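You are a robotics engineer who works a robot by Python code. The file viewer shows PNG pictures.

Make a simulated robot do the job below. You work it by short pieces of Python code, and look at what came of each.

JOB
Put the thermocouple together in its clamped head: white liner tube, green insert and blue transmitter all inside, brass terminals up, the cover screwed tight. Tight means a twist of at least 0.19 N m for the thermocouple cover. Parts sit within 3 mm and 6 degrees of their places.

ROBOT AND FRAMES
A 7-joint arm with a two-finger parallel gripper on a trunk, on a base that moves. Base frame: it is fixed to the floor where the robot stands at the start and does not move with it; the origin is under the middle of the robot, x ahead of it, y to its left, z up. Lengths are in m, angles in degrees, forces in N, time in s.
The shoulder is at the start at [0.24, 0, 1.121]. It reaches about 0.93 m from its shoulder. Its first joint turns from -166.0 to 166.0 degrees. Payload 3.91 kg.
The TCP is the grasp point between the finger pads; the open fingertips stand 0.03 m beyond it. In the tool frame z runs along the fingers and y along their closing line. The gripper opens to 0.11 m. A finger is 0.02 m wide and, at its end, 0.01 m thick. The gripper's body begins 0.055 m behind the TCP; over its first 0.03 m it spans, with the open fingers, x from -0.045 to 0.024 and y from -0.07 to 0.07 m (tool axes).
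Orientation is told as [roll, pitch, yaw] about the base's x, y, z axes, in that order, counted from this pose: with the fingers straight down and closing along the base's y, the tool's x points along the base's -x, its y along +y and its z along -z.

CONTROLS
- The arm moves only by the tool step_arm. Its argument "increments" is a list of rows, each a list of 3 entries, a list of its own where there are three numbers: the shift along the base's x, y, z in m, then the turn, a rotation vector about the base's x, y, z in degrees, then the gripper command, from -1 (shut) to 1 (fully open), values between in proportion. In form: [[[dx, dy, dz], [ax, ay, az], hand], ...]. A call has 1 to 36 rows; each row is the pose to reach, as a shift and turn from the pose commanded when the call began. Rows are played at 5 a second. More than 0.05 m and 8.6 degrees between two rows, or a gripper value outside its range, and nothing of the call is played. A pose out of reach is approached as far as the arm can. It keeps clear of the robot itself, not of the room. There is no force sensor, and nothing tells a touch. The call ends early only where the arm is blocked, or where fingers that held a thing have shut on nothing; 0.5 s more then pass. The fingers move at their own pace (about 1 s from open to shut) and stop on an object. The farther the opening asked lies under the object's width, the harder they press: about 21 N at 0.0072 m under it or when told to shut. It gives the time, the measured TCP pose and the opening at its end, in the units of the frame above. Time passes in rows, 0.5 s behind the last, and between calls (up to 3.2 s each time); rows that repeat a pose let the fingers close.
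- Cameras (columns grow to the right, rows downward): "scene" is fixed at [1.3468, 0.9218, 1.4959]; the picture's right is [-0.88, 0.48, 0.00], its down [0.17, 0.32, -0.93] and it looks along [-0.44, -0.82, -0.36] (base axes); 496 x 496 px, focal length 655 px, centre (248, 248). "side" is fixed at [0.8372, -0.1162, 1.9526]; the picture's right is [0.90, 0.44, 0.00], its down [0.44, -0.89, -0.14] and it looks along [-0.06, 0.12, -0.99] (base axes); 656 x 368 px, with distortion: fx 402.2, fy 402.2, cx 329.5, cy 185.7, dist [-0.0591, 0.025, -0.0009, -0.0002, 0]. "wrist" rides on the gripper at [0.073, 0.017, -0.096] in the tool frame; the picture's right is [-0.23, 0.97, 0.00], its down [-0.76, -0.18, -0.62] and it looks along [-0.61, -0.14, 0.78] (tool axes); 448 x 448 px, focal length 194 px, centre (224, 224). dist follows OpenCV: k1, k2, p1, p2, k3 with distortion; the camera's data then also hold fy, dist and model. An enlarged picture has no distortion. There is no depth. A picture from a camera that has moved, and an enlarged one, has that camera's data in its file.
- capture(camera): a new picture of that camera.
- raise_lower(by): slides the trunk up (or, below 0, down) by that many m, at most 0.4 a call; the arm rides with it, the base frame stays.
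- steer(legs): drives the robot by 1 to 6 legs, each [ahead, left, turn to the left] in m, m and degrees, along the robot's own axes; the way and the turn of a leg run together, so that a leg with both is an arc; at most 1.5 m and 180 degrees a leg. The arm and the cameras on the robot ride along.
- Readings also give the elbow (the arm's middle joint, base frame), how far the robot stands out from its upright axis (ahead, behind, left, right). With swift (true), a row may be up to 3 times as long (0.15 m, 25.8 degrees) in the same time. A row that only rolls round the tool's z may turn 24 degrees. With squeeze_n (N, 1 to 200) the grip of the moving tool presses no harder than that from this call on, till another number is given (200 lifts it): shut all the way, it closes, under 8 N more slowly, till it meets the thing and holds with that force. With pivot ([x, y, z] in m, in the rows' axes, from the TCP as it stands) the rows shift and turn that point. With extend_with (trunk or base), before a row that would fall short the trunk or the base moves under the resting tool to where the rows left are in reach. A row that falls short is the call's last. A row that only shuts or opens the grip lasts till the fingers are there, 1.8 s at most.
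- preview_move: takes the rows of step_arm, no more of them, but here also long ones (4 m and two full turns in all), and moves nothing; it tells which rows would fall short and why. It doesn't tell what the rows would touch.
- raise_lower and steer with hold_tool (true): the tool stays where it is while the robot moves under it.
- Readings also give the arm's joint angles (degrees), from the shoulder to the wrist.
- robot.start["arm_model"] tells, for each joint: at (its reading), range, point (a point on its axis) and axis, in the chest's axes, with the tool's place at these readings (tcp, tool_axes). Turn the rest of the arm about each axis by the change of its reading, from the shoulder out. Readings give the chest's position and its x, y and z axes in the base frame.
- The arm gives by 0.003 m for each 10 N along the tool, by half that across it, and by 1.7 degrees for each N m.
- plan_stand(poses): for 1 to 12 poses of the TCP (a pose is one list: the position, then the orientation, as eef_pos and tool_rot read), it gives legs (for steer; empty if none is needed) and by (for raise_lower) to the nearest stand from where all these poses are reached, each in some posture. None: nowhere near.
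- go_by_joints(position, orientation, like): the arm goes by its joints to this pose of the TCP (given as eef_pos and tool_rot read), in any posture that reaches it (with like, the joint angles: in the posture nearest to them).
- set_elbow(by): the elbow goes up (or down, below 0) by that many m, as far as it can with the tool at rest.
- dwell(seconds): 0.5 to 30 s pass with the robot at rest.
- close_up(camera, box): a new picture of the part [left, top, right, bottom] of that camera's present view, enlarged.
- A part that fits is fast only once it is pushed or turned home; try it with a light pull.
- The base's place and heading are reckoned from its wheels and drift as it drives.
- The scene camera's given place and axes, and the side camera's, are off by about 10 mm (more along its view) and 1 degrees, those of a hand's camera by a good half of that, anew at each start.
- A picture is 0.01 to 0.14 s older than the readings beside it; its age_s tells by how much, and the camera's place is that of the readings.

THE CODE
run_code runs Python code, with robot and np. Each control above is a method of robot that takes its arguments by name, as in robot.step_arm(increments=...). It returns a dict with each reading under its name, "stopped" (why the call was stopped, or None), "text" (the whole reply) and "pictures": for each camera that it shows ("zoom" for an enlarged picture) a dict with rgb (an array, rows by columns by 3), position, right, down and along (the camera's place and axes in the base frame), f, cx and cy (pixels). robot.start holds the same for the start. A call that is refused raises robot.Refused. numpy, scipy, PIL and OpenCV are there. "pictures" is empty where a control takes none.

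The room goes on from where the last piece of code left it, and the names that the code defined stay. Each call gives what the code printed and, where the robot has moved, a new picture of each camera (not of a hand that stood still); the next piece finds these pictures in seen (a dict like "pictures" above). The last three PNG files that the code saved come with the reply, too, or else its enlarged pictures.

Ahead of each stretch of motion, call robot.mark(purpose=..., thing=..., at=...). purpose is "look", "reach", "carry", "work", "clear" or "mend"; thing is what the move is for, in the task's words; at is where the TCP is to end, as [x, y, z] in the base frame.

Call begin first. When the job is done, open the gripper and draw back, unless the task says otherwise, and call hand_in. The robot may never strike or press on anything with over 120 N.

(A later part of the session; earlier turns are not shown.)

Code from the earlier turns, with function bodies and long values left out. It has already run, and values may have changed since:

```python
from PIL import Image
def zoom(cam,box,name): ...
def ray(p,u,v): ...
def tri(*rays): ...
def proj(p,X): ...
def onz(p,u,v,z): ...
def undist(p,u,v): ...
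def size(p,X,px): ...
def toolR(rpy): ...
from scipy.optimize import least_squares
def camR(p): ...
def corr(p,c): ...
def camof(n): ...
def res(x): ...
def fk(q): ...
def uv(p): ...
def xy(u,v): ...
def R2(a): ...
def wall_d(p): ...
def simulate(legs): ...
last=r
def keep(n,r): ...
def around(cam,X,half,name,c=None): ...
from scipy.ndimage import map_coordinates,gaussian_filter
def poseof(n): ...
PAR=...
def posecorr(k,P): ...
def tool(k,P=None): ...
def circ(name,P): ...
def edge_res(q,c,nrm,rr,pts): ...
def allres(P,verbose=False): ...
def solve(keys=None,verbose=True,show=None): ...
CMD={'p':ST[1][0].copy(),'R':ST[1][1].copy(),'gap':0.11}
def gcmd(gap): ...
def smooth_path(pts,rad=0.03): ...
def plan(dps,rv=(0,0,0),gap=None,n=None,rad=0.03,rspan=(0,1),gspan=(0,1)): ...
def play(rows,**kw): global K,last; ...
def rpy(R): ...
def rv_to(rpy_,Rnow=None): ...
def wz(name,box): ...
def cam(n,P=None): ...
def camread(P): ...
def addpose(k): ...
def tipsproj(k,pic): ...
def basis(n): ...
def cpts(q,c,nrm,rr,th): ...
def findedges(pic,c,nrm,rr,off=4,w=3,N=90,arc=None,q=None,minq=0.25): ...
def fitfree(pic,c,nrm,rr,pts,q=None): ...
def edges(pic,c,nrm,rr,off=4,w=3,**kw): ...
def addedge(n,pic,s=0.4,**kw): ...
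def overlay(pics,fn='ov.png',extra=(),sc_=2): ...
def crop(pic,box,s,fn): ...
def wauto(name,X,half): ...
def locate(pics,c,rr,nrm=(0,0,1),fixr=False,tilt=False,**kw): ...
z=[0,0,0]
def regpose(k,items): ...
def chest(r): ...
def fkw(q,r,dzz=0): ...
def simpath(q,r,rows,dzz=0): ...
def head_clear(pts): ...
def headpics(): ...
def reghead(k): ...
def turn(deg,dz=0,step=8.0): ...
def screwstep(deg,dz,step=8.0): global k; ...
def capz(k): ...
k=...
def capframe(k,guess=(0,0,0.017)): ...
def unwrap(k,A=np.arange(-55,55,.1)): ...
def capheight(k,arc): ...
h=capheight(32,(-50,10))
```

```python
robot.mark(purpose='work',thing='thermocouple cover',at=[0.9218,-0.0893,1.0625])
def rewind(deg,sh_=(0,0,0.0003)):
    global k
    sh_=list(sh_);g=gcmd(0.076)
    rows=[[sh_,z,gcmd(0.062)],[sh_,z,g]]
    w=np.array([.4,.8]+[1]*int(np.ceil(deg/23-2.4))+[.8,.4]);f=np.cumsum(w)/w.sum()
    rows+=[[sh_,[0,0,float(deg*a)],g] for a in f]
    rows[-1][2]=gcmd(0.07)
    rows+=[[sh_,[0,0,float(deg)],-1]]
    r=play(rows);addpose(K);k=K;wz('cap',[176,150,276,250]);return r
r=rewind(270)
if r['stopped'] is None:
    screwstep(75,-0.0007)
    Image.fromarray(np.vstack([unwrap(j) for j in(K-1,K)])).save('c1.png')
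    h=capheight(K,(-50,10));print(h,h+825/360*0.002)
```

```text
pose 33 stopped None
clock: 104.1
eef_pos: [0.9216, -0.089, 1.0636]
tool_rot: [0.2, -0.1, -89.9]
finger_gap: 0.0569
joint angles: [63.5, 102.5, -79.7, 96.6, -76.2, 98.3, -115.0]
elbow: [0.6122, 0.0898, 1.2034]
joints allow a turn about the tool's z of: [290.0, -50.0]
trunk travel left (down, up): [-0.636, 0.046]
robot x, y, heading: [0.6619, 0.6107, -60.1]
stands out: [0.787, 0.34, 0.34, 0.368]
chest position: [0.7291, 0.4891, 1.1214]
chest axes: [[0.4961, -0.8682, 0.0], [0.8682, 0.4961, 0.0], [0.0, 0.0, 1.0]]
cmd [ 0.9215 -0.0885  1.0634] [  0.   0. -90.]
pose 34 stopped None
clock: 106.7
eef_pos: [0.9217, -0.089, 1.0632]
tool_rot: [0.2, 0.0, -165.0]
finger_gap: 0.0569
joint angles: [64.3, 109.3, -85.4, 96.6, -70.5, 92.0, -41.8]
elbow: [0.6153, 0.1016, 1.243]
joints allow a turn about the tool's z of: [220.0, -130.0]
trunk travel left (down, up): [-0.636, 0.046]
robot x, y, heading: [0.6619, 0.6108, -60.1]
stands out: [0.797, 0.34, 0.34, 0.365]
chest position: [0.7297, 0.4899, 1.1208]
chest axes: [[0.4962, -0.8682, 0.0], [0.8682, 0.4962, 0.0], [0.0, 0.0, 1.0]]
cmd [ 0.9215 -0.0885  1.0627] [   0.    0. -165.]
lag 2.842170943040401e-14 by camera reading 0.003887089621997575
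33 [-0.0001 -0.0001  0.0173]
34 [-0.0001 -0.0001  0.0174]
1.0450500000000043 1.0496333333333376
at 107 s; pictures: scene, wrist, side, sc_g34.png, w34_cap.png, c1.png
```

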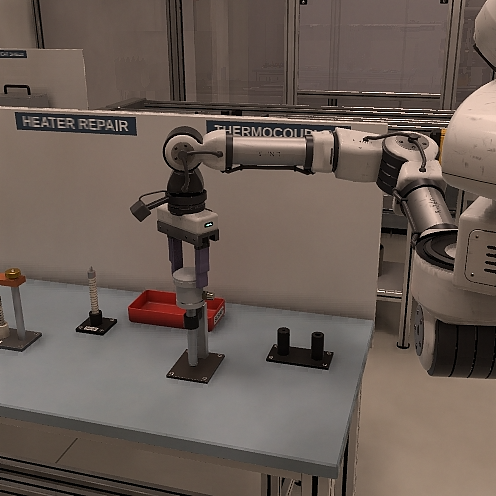

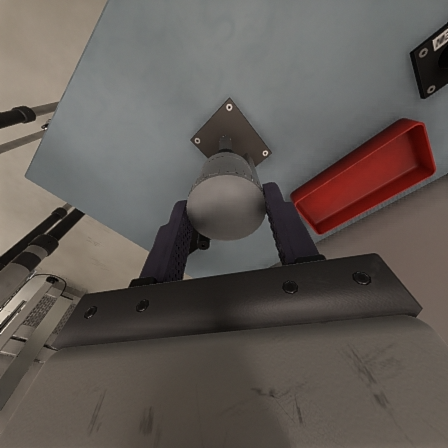

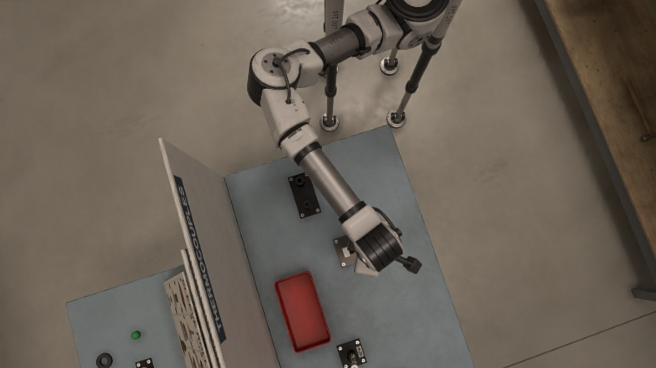

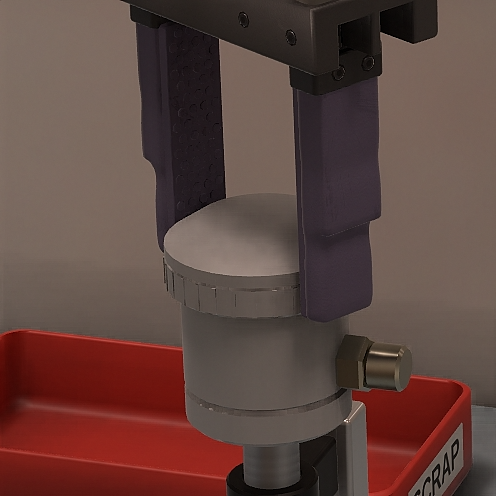

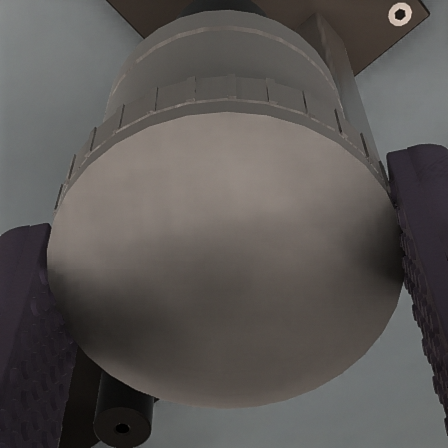

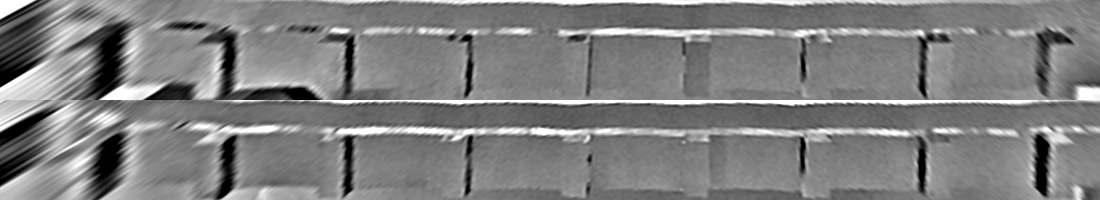

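```python
TOT=825
def autoheight(k,zexp):
    pic='sc_g%d'%k;q=cam(pic);im=gaussian_filter(q['rgb'].astype(float).mean(2),0.8);rgb=gaussian_filter(q['rgb'].astype(float),(2,2,0))
    dc=np.arctan2(*(q['position']-PAR['H'][:3])[1::-1]);th=dc+np.radians(np.linspace(-60,60,90))
    f=lambda z_:proj(q,np.c_[PAR['H'][0]+0.029*np.cos(th),PAR['H'][1]+0.029*np.sin(th),0*th+z_])
    P_=f(zexp).astype(int);ok=np.ones(len(th),bool)
    for du in(-4,0,4):
        c=rgb[P_[:,1],P_[:,0]+du];ok&=c[:,1]>c[:,2]+2
    th=th[ok];zs=np.arange(zexp-0.001,zexp+0.0012,0.00002);best=[]
    for z_ in zs:
        P_=f(z_);best.append(np.mean(map_coordinates(im,[P_[:,1]-1.3,P_[:,0]-.5],order=3)-map_coordinates(im,[P_[:,1]+.3,P_[:,0]-.5],order=3)))
    return zs[np.argmax(best)]
for j,dg in((26,390),(30,647),(34,825)): print(j,autoheight(j,1.04962-dg/180000)+dg/180000)
k0=K
for deg in(66,66,66):
    screwstep(deg,-deg/180000);TOT+=deg
    lag=(last['tool_rot'][2]-rpy(CMD['R'])[2]+180)%360-180
    h=autoheight(K,1.04962-TOT/180000);short=(h+TOT/180000-1.04962)*180000
    print('TOTAL',TOT,'h',h,'short deg',short)
    if last['stopped'] or lag>0.5 or short>12: break
Image.fromarray(np.vstack([unwrap(j) for j in range(k0,K+1)])).save('c1.png')
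```

```text
26 1.0496399999999955
30 1.0496399999999955
34 1.0496399999999955
pose 35 stopped None
clock: 109.1
eef_pos: [0.9216, -0.0889, 1.061]
tool_rot: [0.3, 0.0, 129.1]
finger_gap: 0.0569
joint angles: [64.2, 109.7, -86.1, 96.6, -70.1, 91.5, 23.9]
elbow: [0.6186, 0.1043, 1.246]
joints allow a turn about the tool's z of: [150.0, -200.0]
trunk travel left (down, up): [-0.636, 0.046]
robot x, y, heading: [0.6619, 0.6108, -60.1]
stands out: [0.839, 0.34, 0.34, 0.364]
chest position: [0.7304, 0.4889, 1.1219]
chest axes: [[0.4961, -0.8682, 0.0], [0.8682, 0.4961, 0.0], [0.0, 0.0, 1.0]]
cmd [ 0.9215 -0.0885  1.0623] [  0.   0. 129.]
lag 0.09999999999999432 by camera reading 0.16067266703589667
TOTAL 891 h 1.0447299999999953 short deg 10.799999999151488
pose 36 stopped None
clock: 111.4
eef_pos: [0.9216, -0.0889, 1.0606]
tool_rot: [0.2, 0.2, 63.1]
finger_gap: 0.0569
joint angles: [64.2, 110.2, -86.5, 96.4, -69.6, 91.2, 89.7]
elbow: [0.6214, 0.1069, 1.2499]
joints allow a turn about the tool's z of: [80.0, -260.0]
trunk travel left (down, up): [-0.636, 0.046]
robot x, y, heading: [0.6618, 0.6108, -60.1]
stands out: [0.798, 0.34, 0.34, 0.363]
chest position: [0.7302, 0.4892, 1.1213]
chest axes: [[0.4962, -0.8682, 0.0003], [0.8682, 0.4962, -0.0002], [0.0, 0.0004, 1.0]]
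cmd [ 0.9215 -0.0885  1.062 ] [ 0.  0. 63.]
lag 0.10000000000002274 by camera reading 0.05628211468416566
TOTAL 957 h 1.0443433333333287 short deg 7.199999999167872
pose 37 stopped None
clock: 113.7
eef_pos: [0.9215, -0.089, 1.0624]
tool_rot: [0.2, 0.0, -2.8]
finger_gap: 0.0569
joint angles: [64.4, 113.3, -89.3, 96.3, -66.5, 88.2, 154.4]
elbow: [0.6207, 0.1127, 1.2626]
joints allow a turn about the tool's z of: [20.0, -330.0]
trunk travel left (down, up): [-0.636, 0.046]
robot x, y, heading: [0.6618, 0.6108, -60.1]
stands out: [0.798, 0.34, 0.34, 0.359]
chest position: [0.7302, 0.489, 1.1209]
chest axes: [[0.4961, -0.8682, 0.0], [0.8682, 0.4961, 0.0], [0.0, 0.0, 1.0]]
cmd [ 0.9215 -0.0885  1.0616] [ 0.  0. -3.]
lag 0.20000000000001705 by camera reading 0.14745166399134746
TOTAL 1023 h 1.0439366666666623 short deg -7.993605777301127e-10
34 [-0.0001 -0.0001  0.0174]
35 [-0.0002 -0.0001  0.0175]
36 [-0.0001 -0.      0.0173]
37 [-0.0002 -0.0001  0.0175]
at 114 s; pictures: scene, wrist, side, sc_g37.png, w37_cap.png, c1.png
```

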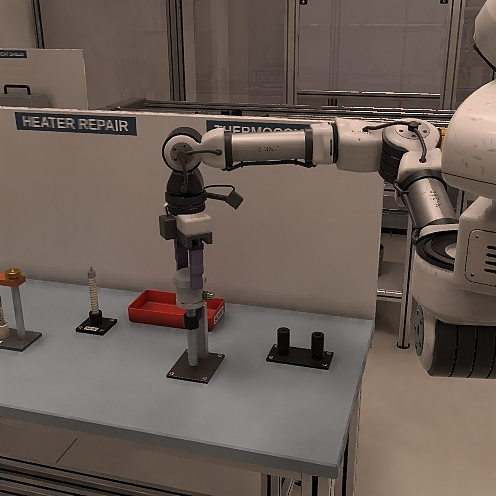

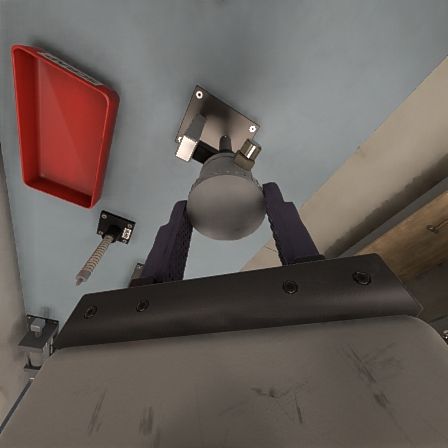

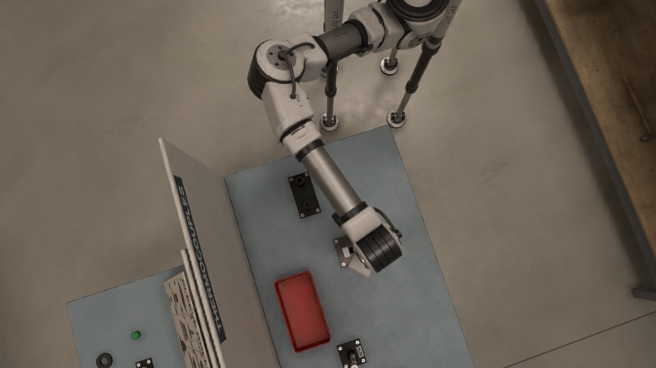

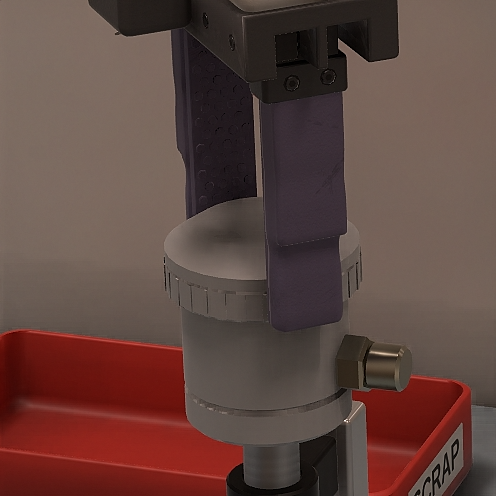

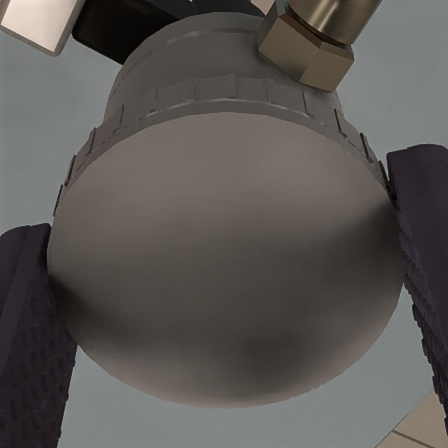

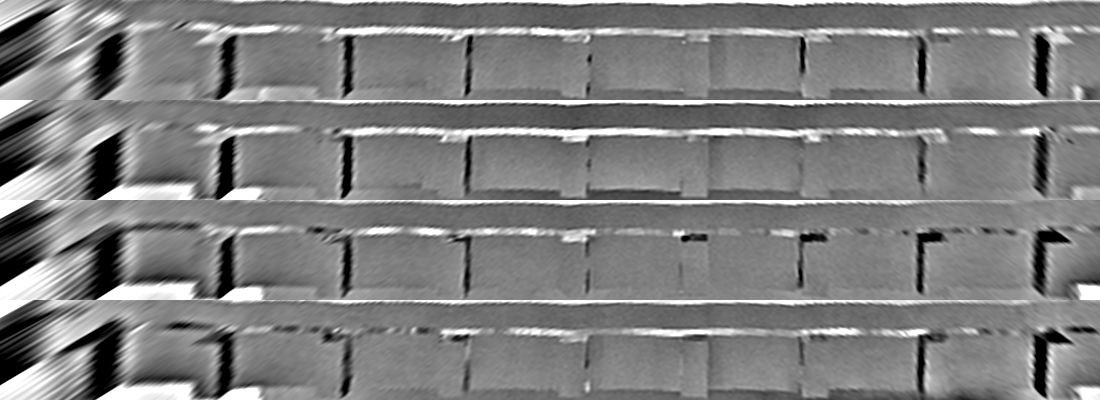

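```python
robot.mark(purpose='work',thing='thermocouple cover',at=[0.9218,-0.0893,1.061])
r=rewind(180,(0,0,0.0001));k0=K
for deg in(51,27,27,27,39):
    if last['stopped']: break
    screwstep(deg,-deg/180000,step=7.0);TOT+=deg
    lag=(last['tool_rot'][2]-rpy(CMD['R'])[2]+180)%360-180
    h=autoheight(K,1.04962-TOT/180000);short=(h+TOT/180000-1.04964)*180000
    print('TOTAL',TOT,'h',h,'short deg',short)
    if last['stopped'] or lag>0.45 or short>12: break
Image.fromarray(np.vstack([unwrap(j) for j in range(k0,K+1)])).save('c1.png')
```

```text
pose 38 stopped None
clock: 118.2
eef_pos: [0.9218, -0.089, 1.0621]
tool_rot: [-0.1, -0.1, 177.2]
finger_gap: 0.0569
joint angles: [63.0, 101.1, -78.9, 96.5, -77.4, 99.7, -21.8]
elbow: [0.6133, 0.089, 1.1964]
joints allow a turn about the tool's z of: [200.0, -150.0]
trunk travel left (down, up): [-0.636, 0.046]
robot x, y, heading: [0.6619, 0.6108, -60.1]
stands out: [0.817, 0.34, 0.34, 0.367]
chest position: [0.73, 0.4891, 1.1217]
chest axes: [[0.4961, -0.8682, 0.0], [0.8682, 0.4961, 0.0], [0.0, 0.0, 1.0]]
cmd [ 0.9215 -0.0885  1.0617] [  0.   0. 177.]
pose 39 stopped None
clock: 120.4
eef_pos: [0.9218, -0.0893, 1.0598]
tool_rot: [-0.1, -0.2, 126.7]
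finger_gap: 0.0566
joint angles: [63.7, 104.9, -82.1, 96.5, -74.1, 96.0, 27.7]
elbow: [0.6148, 0.0967, 1.2148]
joints allow a turn about the tool's z of: [150.0, -200.0]
trunk travel left (down, up): [-0.636, 0.046]
robot x, y, heading: [0.6618, 0.6108, -60.1]
stands out: [0.84, 0.34, 0.34, 0.367]
chest position: [0.7299, 0.4891, 1.1217]
chest axes: [[0.4961, -0.8683, 0.0001], [0.8683, 0.4961, 0.0001], [-0.0001, 0.0, 1.0]]
cmd [ 0.9215 -0.0885  1.0614] [  0.   0. 126.]
lag 0.6999999999999886 by camera reading 0.7240380524951888
TOTAL 1074 h 1.0436933333333287 short deg 3.5999999991842557
38 [-0.0005 -0.0001  0.0171]
39 [-0.0003 -0.0001  0.0171]
at 120 s; pictures: scene, wrist, side, sc_g39.png, w39_cap.png, c1.png
```

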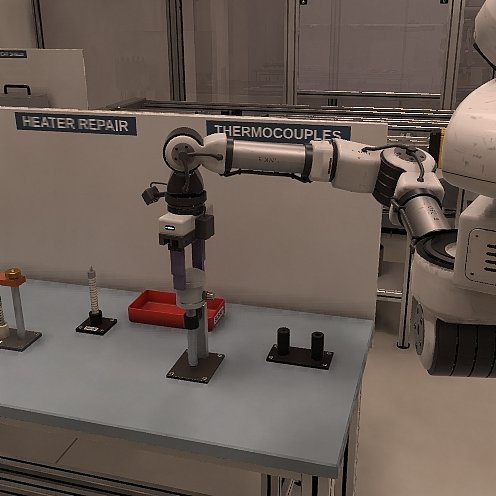

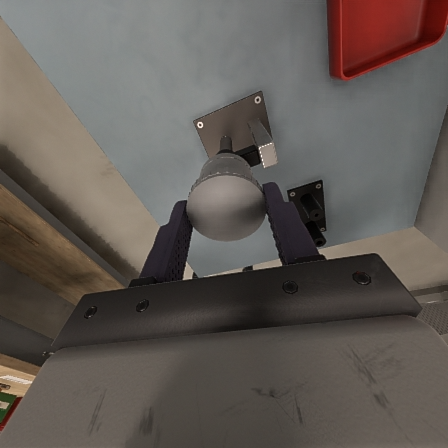

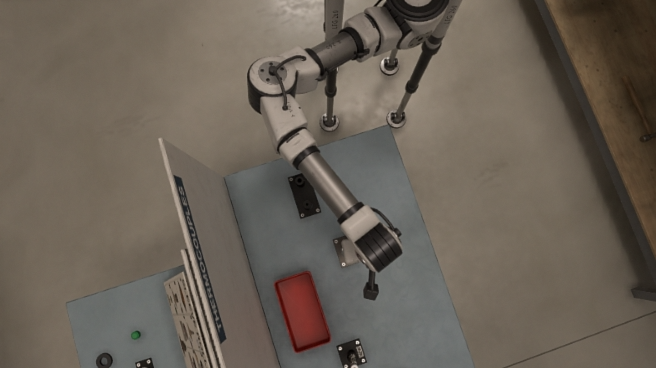

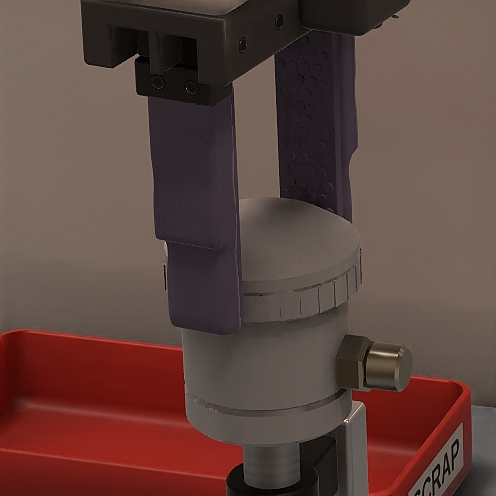

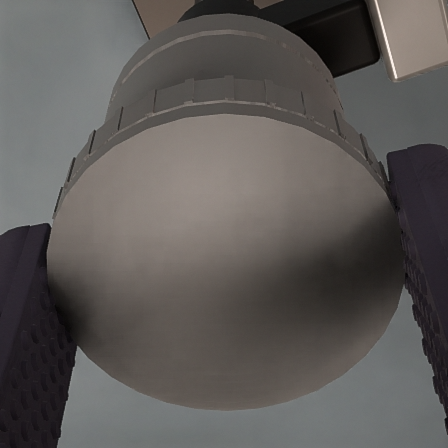

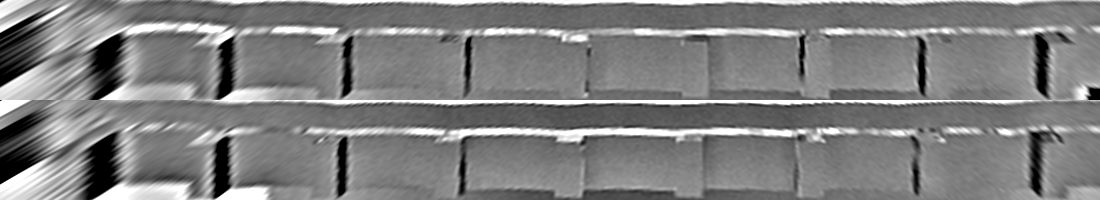

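```python
screwstep(6,0,step=2.0);TOT+=6
print(autoheight(K,1.04962-TOT/180000))
Image.fromarray(np.vstack([unwrap(j) for j in range(k0,K+1)])).save('c1.png')
```

```text
pose 40 stopped None
clock: 121.9
eef_pos: [0.9218, -0.0892, 1.0598]
tool_rot: [-0.1, -0.2, 120.8]
finger_gap: 0.0564
joint angles: [63.8, 105.4, -82.5, 96.5, -73.7, 95.5, 33.5]
elbow: [0.6152, 0.0964, 1.2207]
joints allow a turn about the tool's z of: [140.0, -210.0]
trunk travel left (down, up): [-0.636, 0.046]
robot x, y, heading: [0.6618, 0.6108, -60.1]
stands out: [0.839, 0.34, 0.34, 0.367]
chest position: [0.7301, 0.4889, 1.1216]
chest axes: [[0.4961, -0.8682, -0.0002], [0.8682, 0.4961, 0.0001], [0.0001, -0.0002, 1.0]]
cmd [ 0.9215 -0.0885  1.0614] [  0.   0. 120.]
lag 0.8000000000000114 by camera reading 0.8619918819391046
1.0436599999999954
38 [-0.0005 -0.0001  0.0171]
39 [-0.0003 -0.0001  0.0171]
40 [-0.0003 -0.0001  0.0173]
at 122 s; pictures: scene, wrist, side, sc_g40.png, w40_cap.png, c1.png
```

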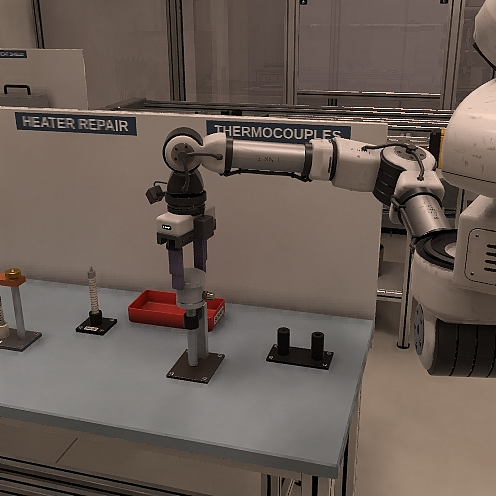

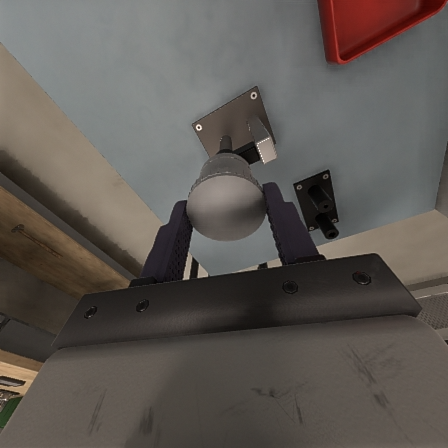

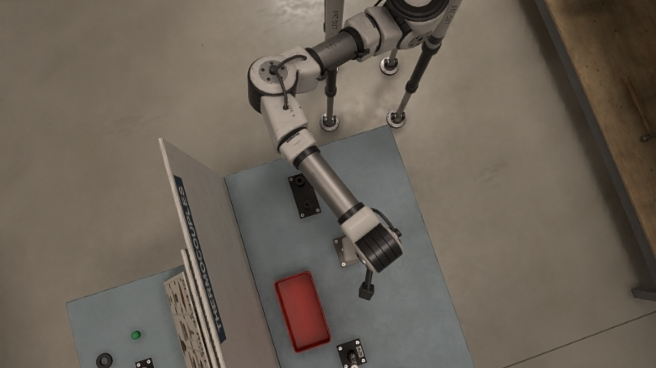

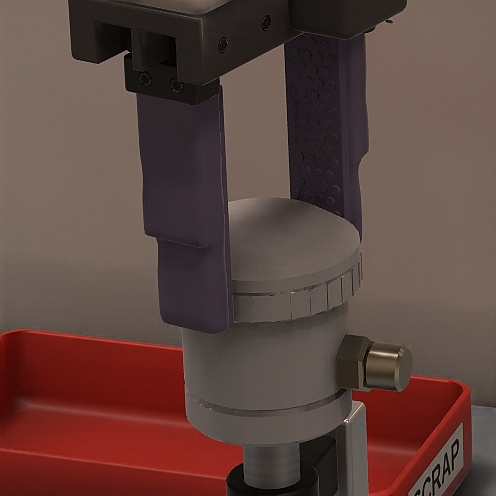

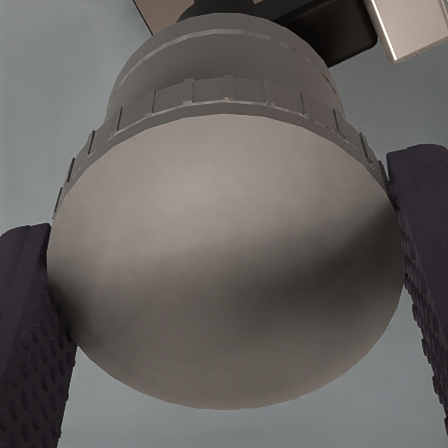

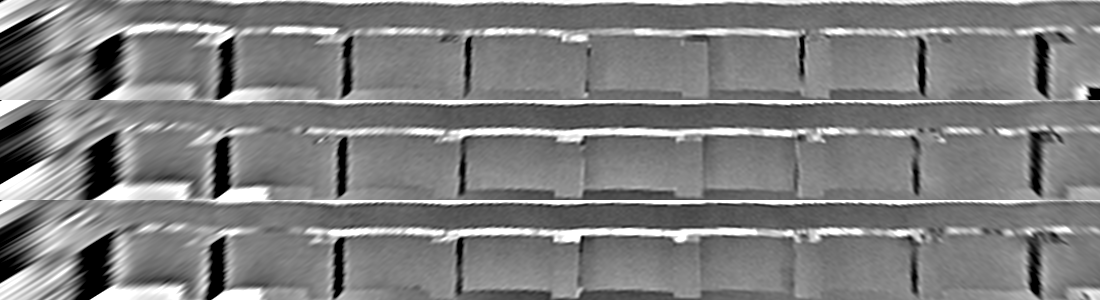

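```python
def refpics():
    wauto('hb',[0.91,-0.09,0.857],50);wauto('rack',[0.74,-0.04,0.857],38)
refpics();kA=K
robot.mark(purpose='clear',thing='thermocouple cover',at=[0.90,-0.03,1.19])
r=play([[z,z,gcmd(0.064)],[z,z,gcmd(0.08)]]);addpose(K);refpics()
around('scene',PAR['H'][:3],42,'sc_g%d'%K)
for j in(kA,K):
    regpose(j,[('h3','w%d_hb'%j,{}),('h4','w%d_hb'%j,{}),('r4','w%d_rack'%j,{'off':8})])
dy=rpy(tool(kA)[1])[2]-rpy(tool(K)[1])[2];print('spring back deg',dy,'N m',dy/1.7,'cover height',autoheight(K,1.0436))
```

```text
pose 41 stopped None
clock: 123.5
eef_pos: [0.9211, -0.0895, 1.0624]
tool_rot: [0.0, -0.1, 119.9]
finger_gap: 0.0793
joint angles: [63.8, 105.5, -82.5, 96.4, -73.5, 95.5, 34.2]
elbow: [0.6141, 0.0977, 1.2208]
joints allow a turn about the tool's z of: [140.0, -200.0]
trunk travel left (down, up): [-0.636, 0.046]
robot x, y, heading: [0.6619, 0.6108, -60.1]
stands out: [0.838, 0.34, 0.34, 0.367]
chest position: [0.73, 0.4891, 1.1217]
chest axes: [[0.4961, -0.8682, 0.0], [0.8682, 0.4961, 0.0], [0.0, 0.0, 1.0]]
cmd [ 0.9215 -0.0885  1.0614] [  0.   0. 120.]
h3 w40_hb 90 d mm [0.04 0.04 0.  ] r 3.99 med 0.01
cost 231.26399065275945
h3 w40_hb 90 d mm [0.01 0.   0.  ] r 4.0 med 0.01
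h4 w40_hb 65 d mm [ 0.04 -0.13  0.  ] r 4.01 med 0.16
r4 w40_rack 90 d mm [ 0.1  -0.27  0.  ] r 4.16 med 0.2
cost 233.23166569205867
p40 [-0.     -0.0002  0.0009 -0.      0.0001 -0.0003] [0.19 0.23 0.22 1.09 0.93 0.45]
tool 40 [ 0.9218 -0.0894  1.0607] [ -0.0936  -0.2029 120.785 ] minus cmd [ 0.0003 -0.0009 -0.0008]
h3 w41_hb 90 d mm [-0.7 -0.3  0. ] r 4.0 med 0.0
cost 233.17923858858666
h3 w41_hb 90 d mm [-0. -0.  0.] r 4.0 med 0.01
h4 w41_hb 72 d mm [-0.11 -0.12  0.  ] r 4.0 med 0.18
r4 w41_rack 90 d mm [-0.16 -0.03  0.  ] r 4.19 med 0.19
cost 235.10406454005525
p41 [ 0.0006  0.0002 -0.0003  0.0006 -0.0006  0.001 ] [0.2  0.23 0.22 1.09 0.93 0.45]
tool 41 [ 0.9217 -0.0893  1.0621] [ -0.0452  -0.1129 119.9548] minus cmd [ 0.0003 -0.0008  0.0007]
spring back deg 0.830267931966759 N m 0.488392901156917 cover height 1.0436599999999954
at 124 s; pictures: scene, wrist, side, w41_hb.png, w41_rack.png, sc_g41.png
```

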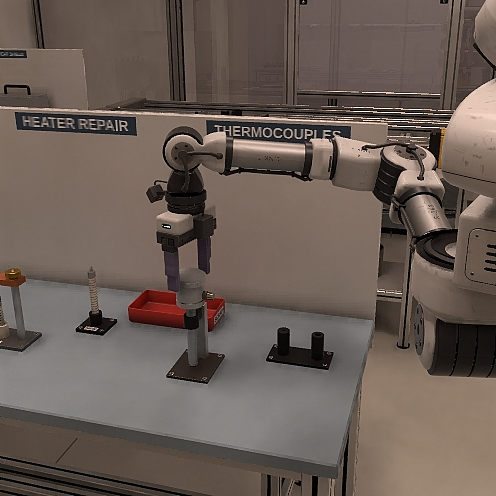

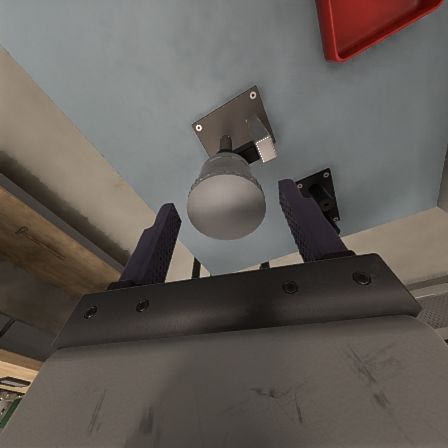

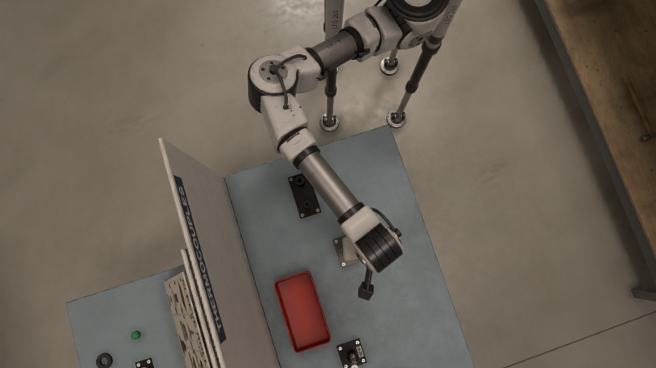

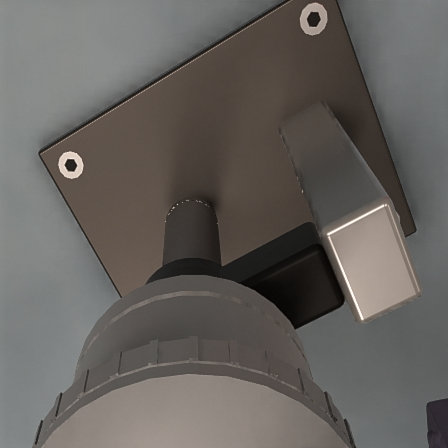

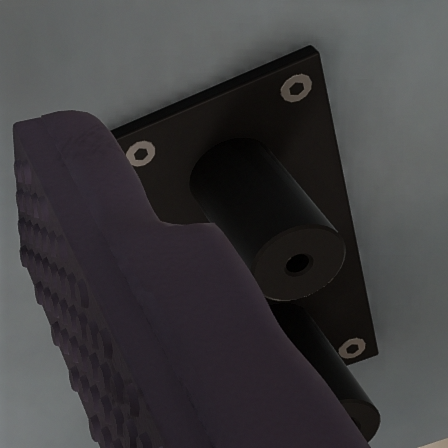

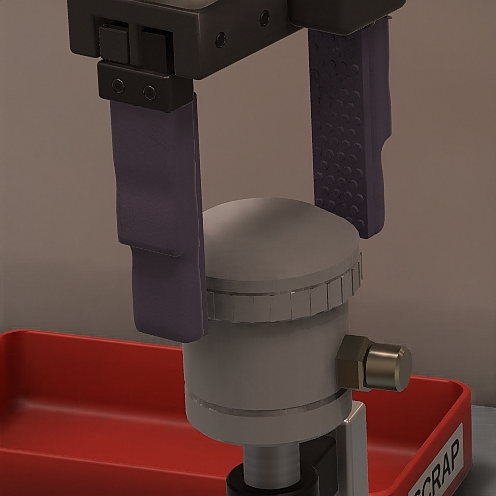

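```python
d=np.array([0.90,-0.03,1.19])-CMD['p']
r=play(plan([[0,0,0.07],d],gap=0.11,n=9,rad=0.03))
around('scene',PAR['H'][:3],42,'sc_g%d'%K);print(autoheight(K,1.0436))
```

```text
pose 42 stopped None
clock: 125.7
eef_pos: [0.9013, -0.0311, 1.1887]
tool_rot: [0.0, 0.3, 120.2]
finger_gap: 0.1095
joint angles: [70.0, 114.9, -69.2, 98.4, -61.5, 104.7, 36.5]
elbow: [0.5963, 0.1385, 1.2837]
joints allow a turn about the tool's z of: [30.0, -210.0]
trunk travel left (down, up): [-0.636, 0.046]
robot x, y, heading: [0.6619, 0.6107, -60.1]
stands out: [0.776, 0.34, 0.34, 0.365]
chest position: [0.73, 0.4891, 1.1217]
chest axes: [[0.4961, -0.8682, 0.0], [0.8682, 0.4961, 0.0], [0.0, 0.0, 1.0]]
cmd [ 0.9  -0.03  1.19] [  0.   0. 120.]
1.0436399999999955
at 126 s; pictures: scene, wrist, side, sc_g42.png
```

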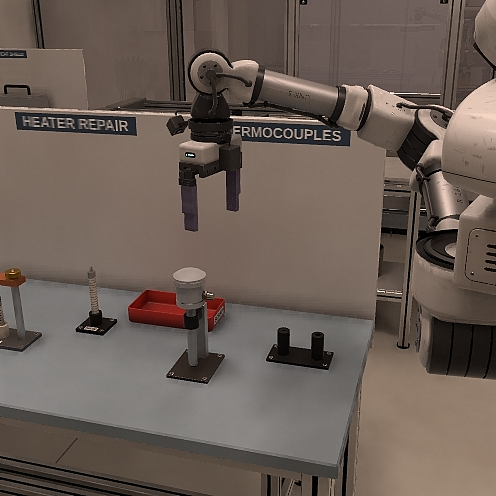

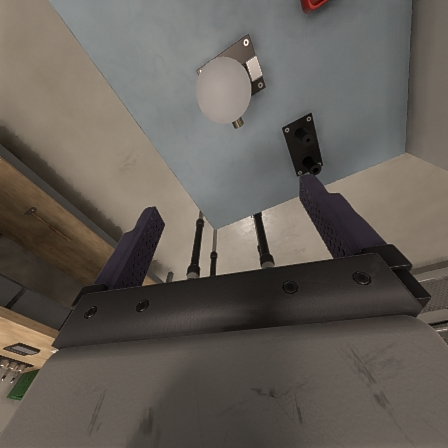

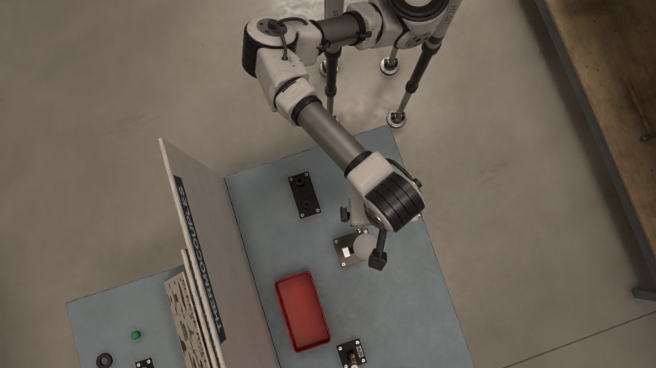

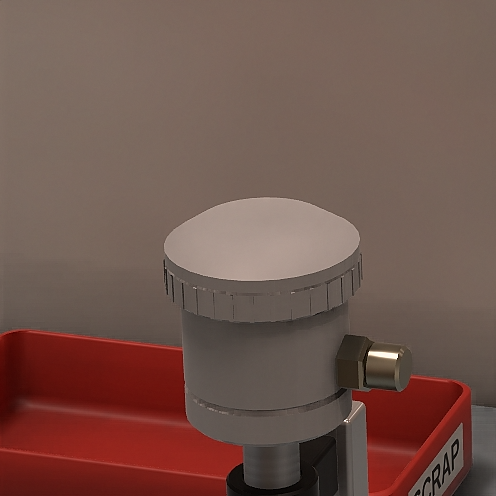

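Request:
hand_in()

```text
Handed in.
```

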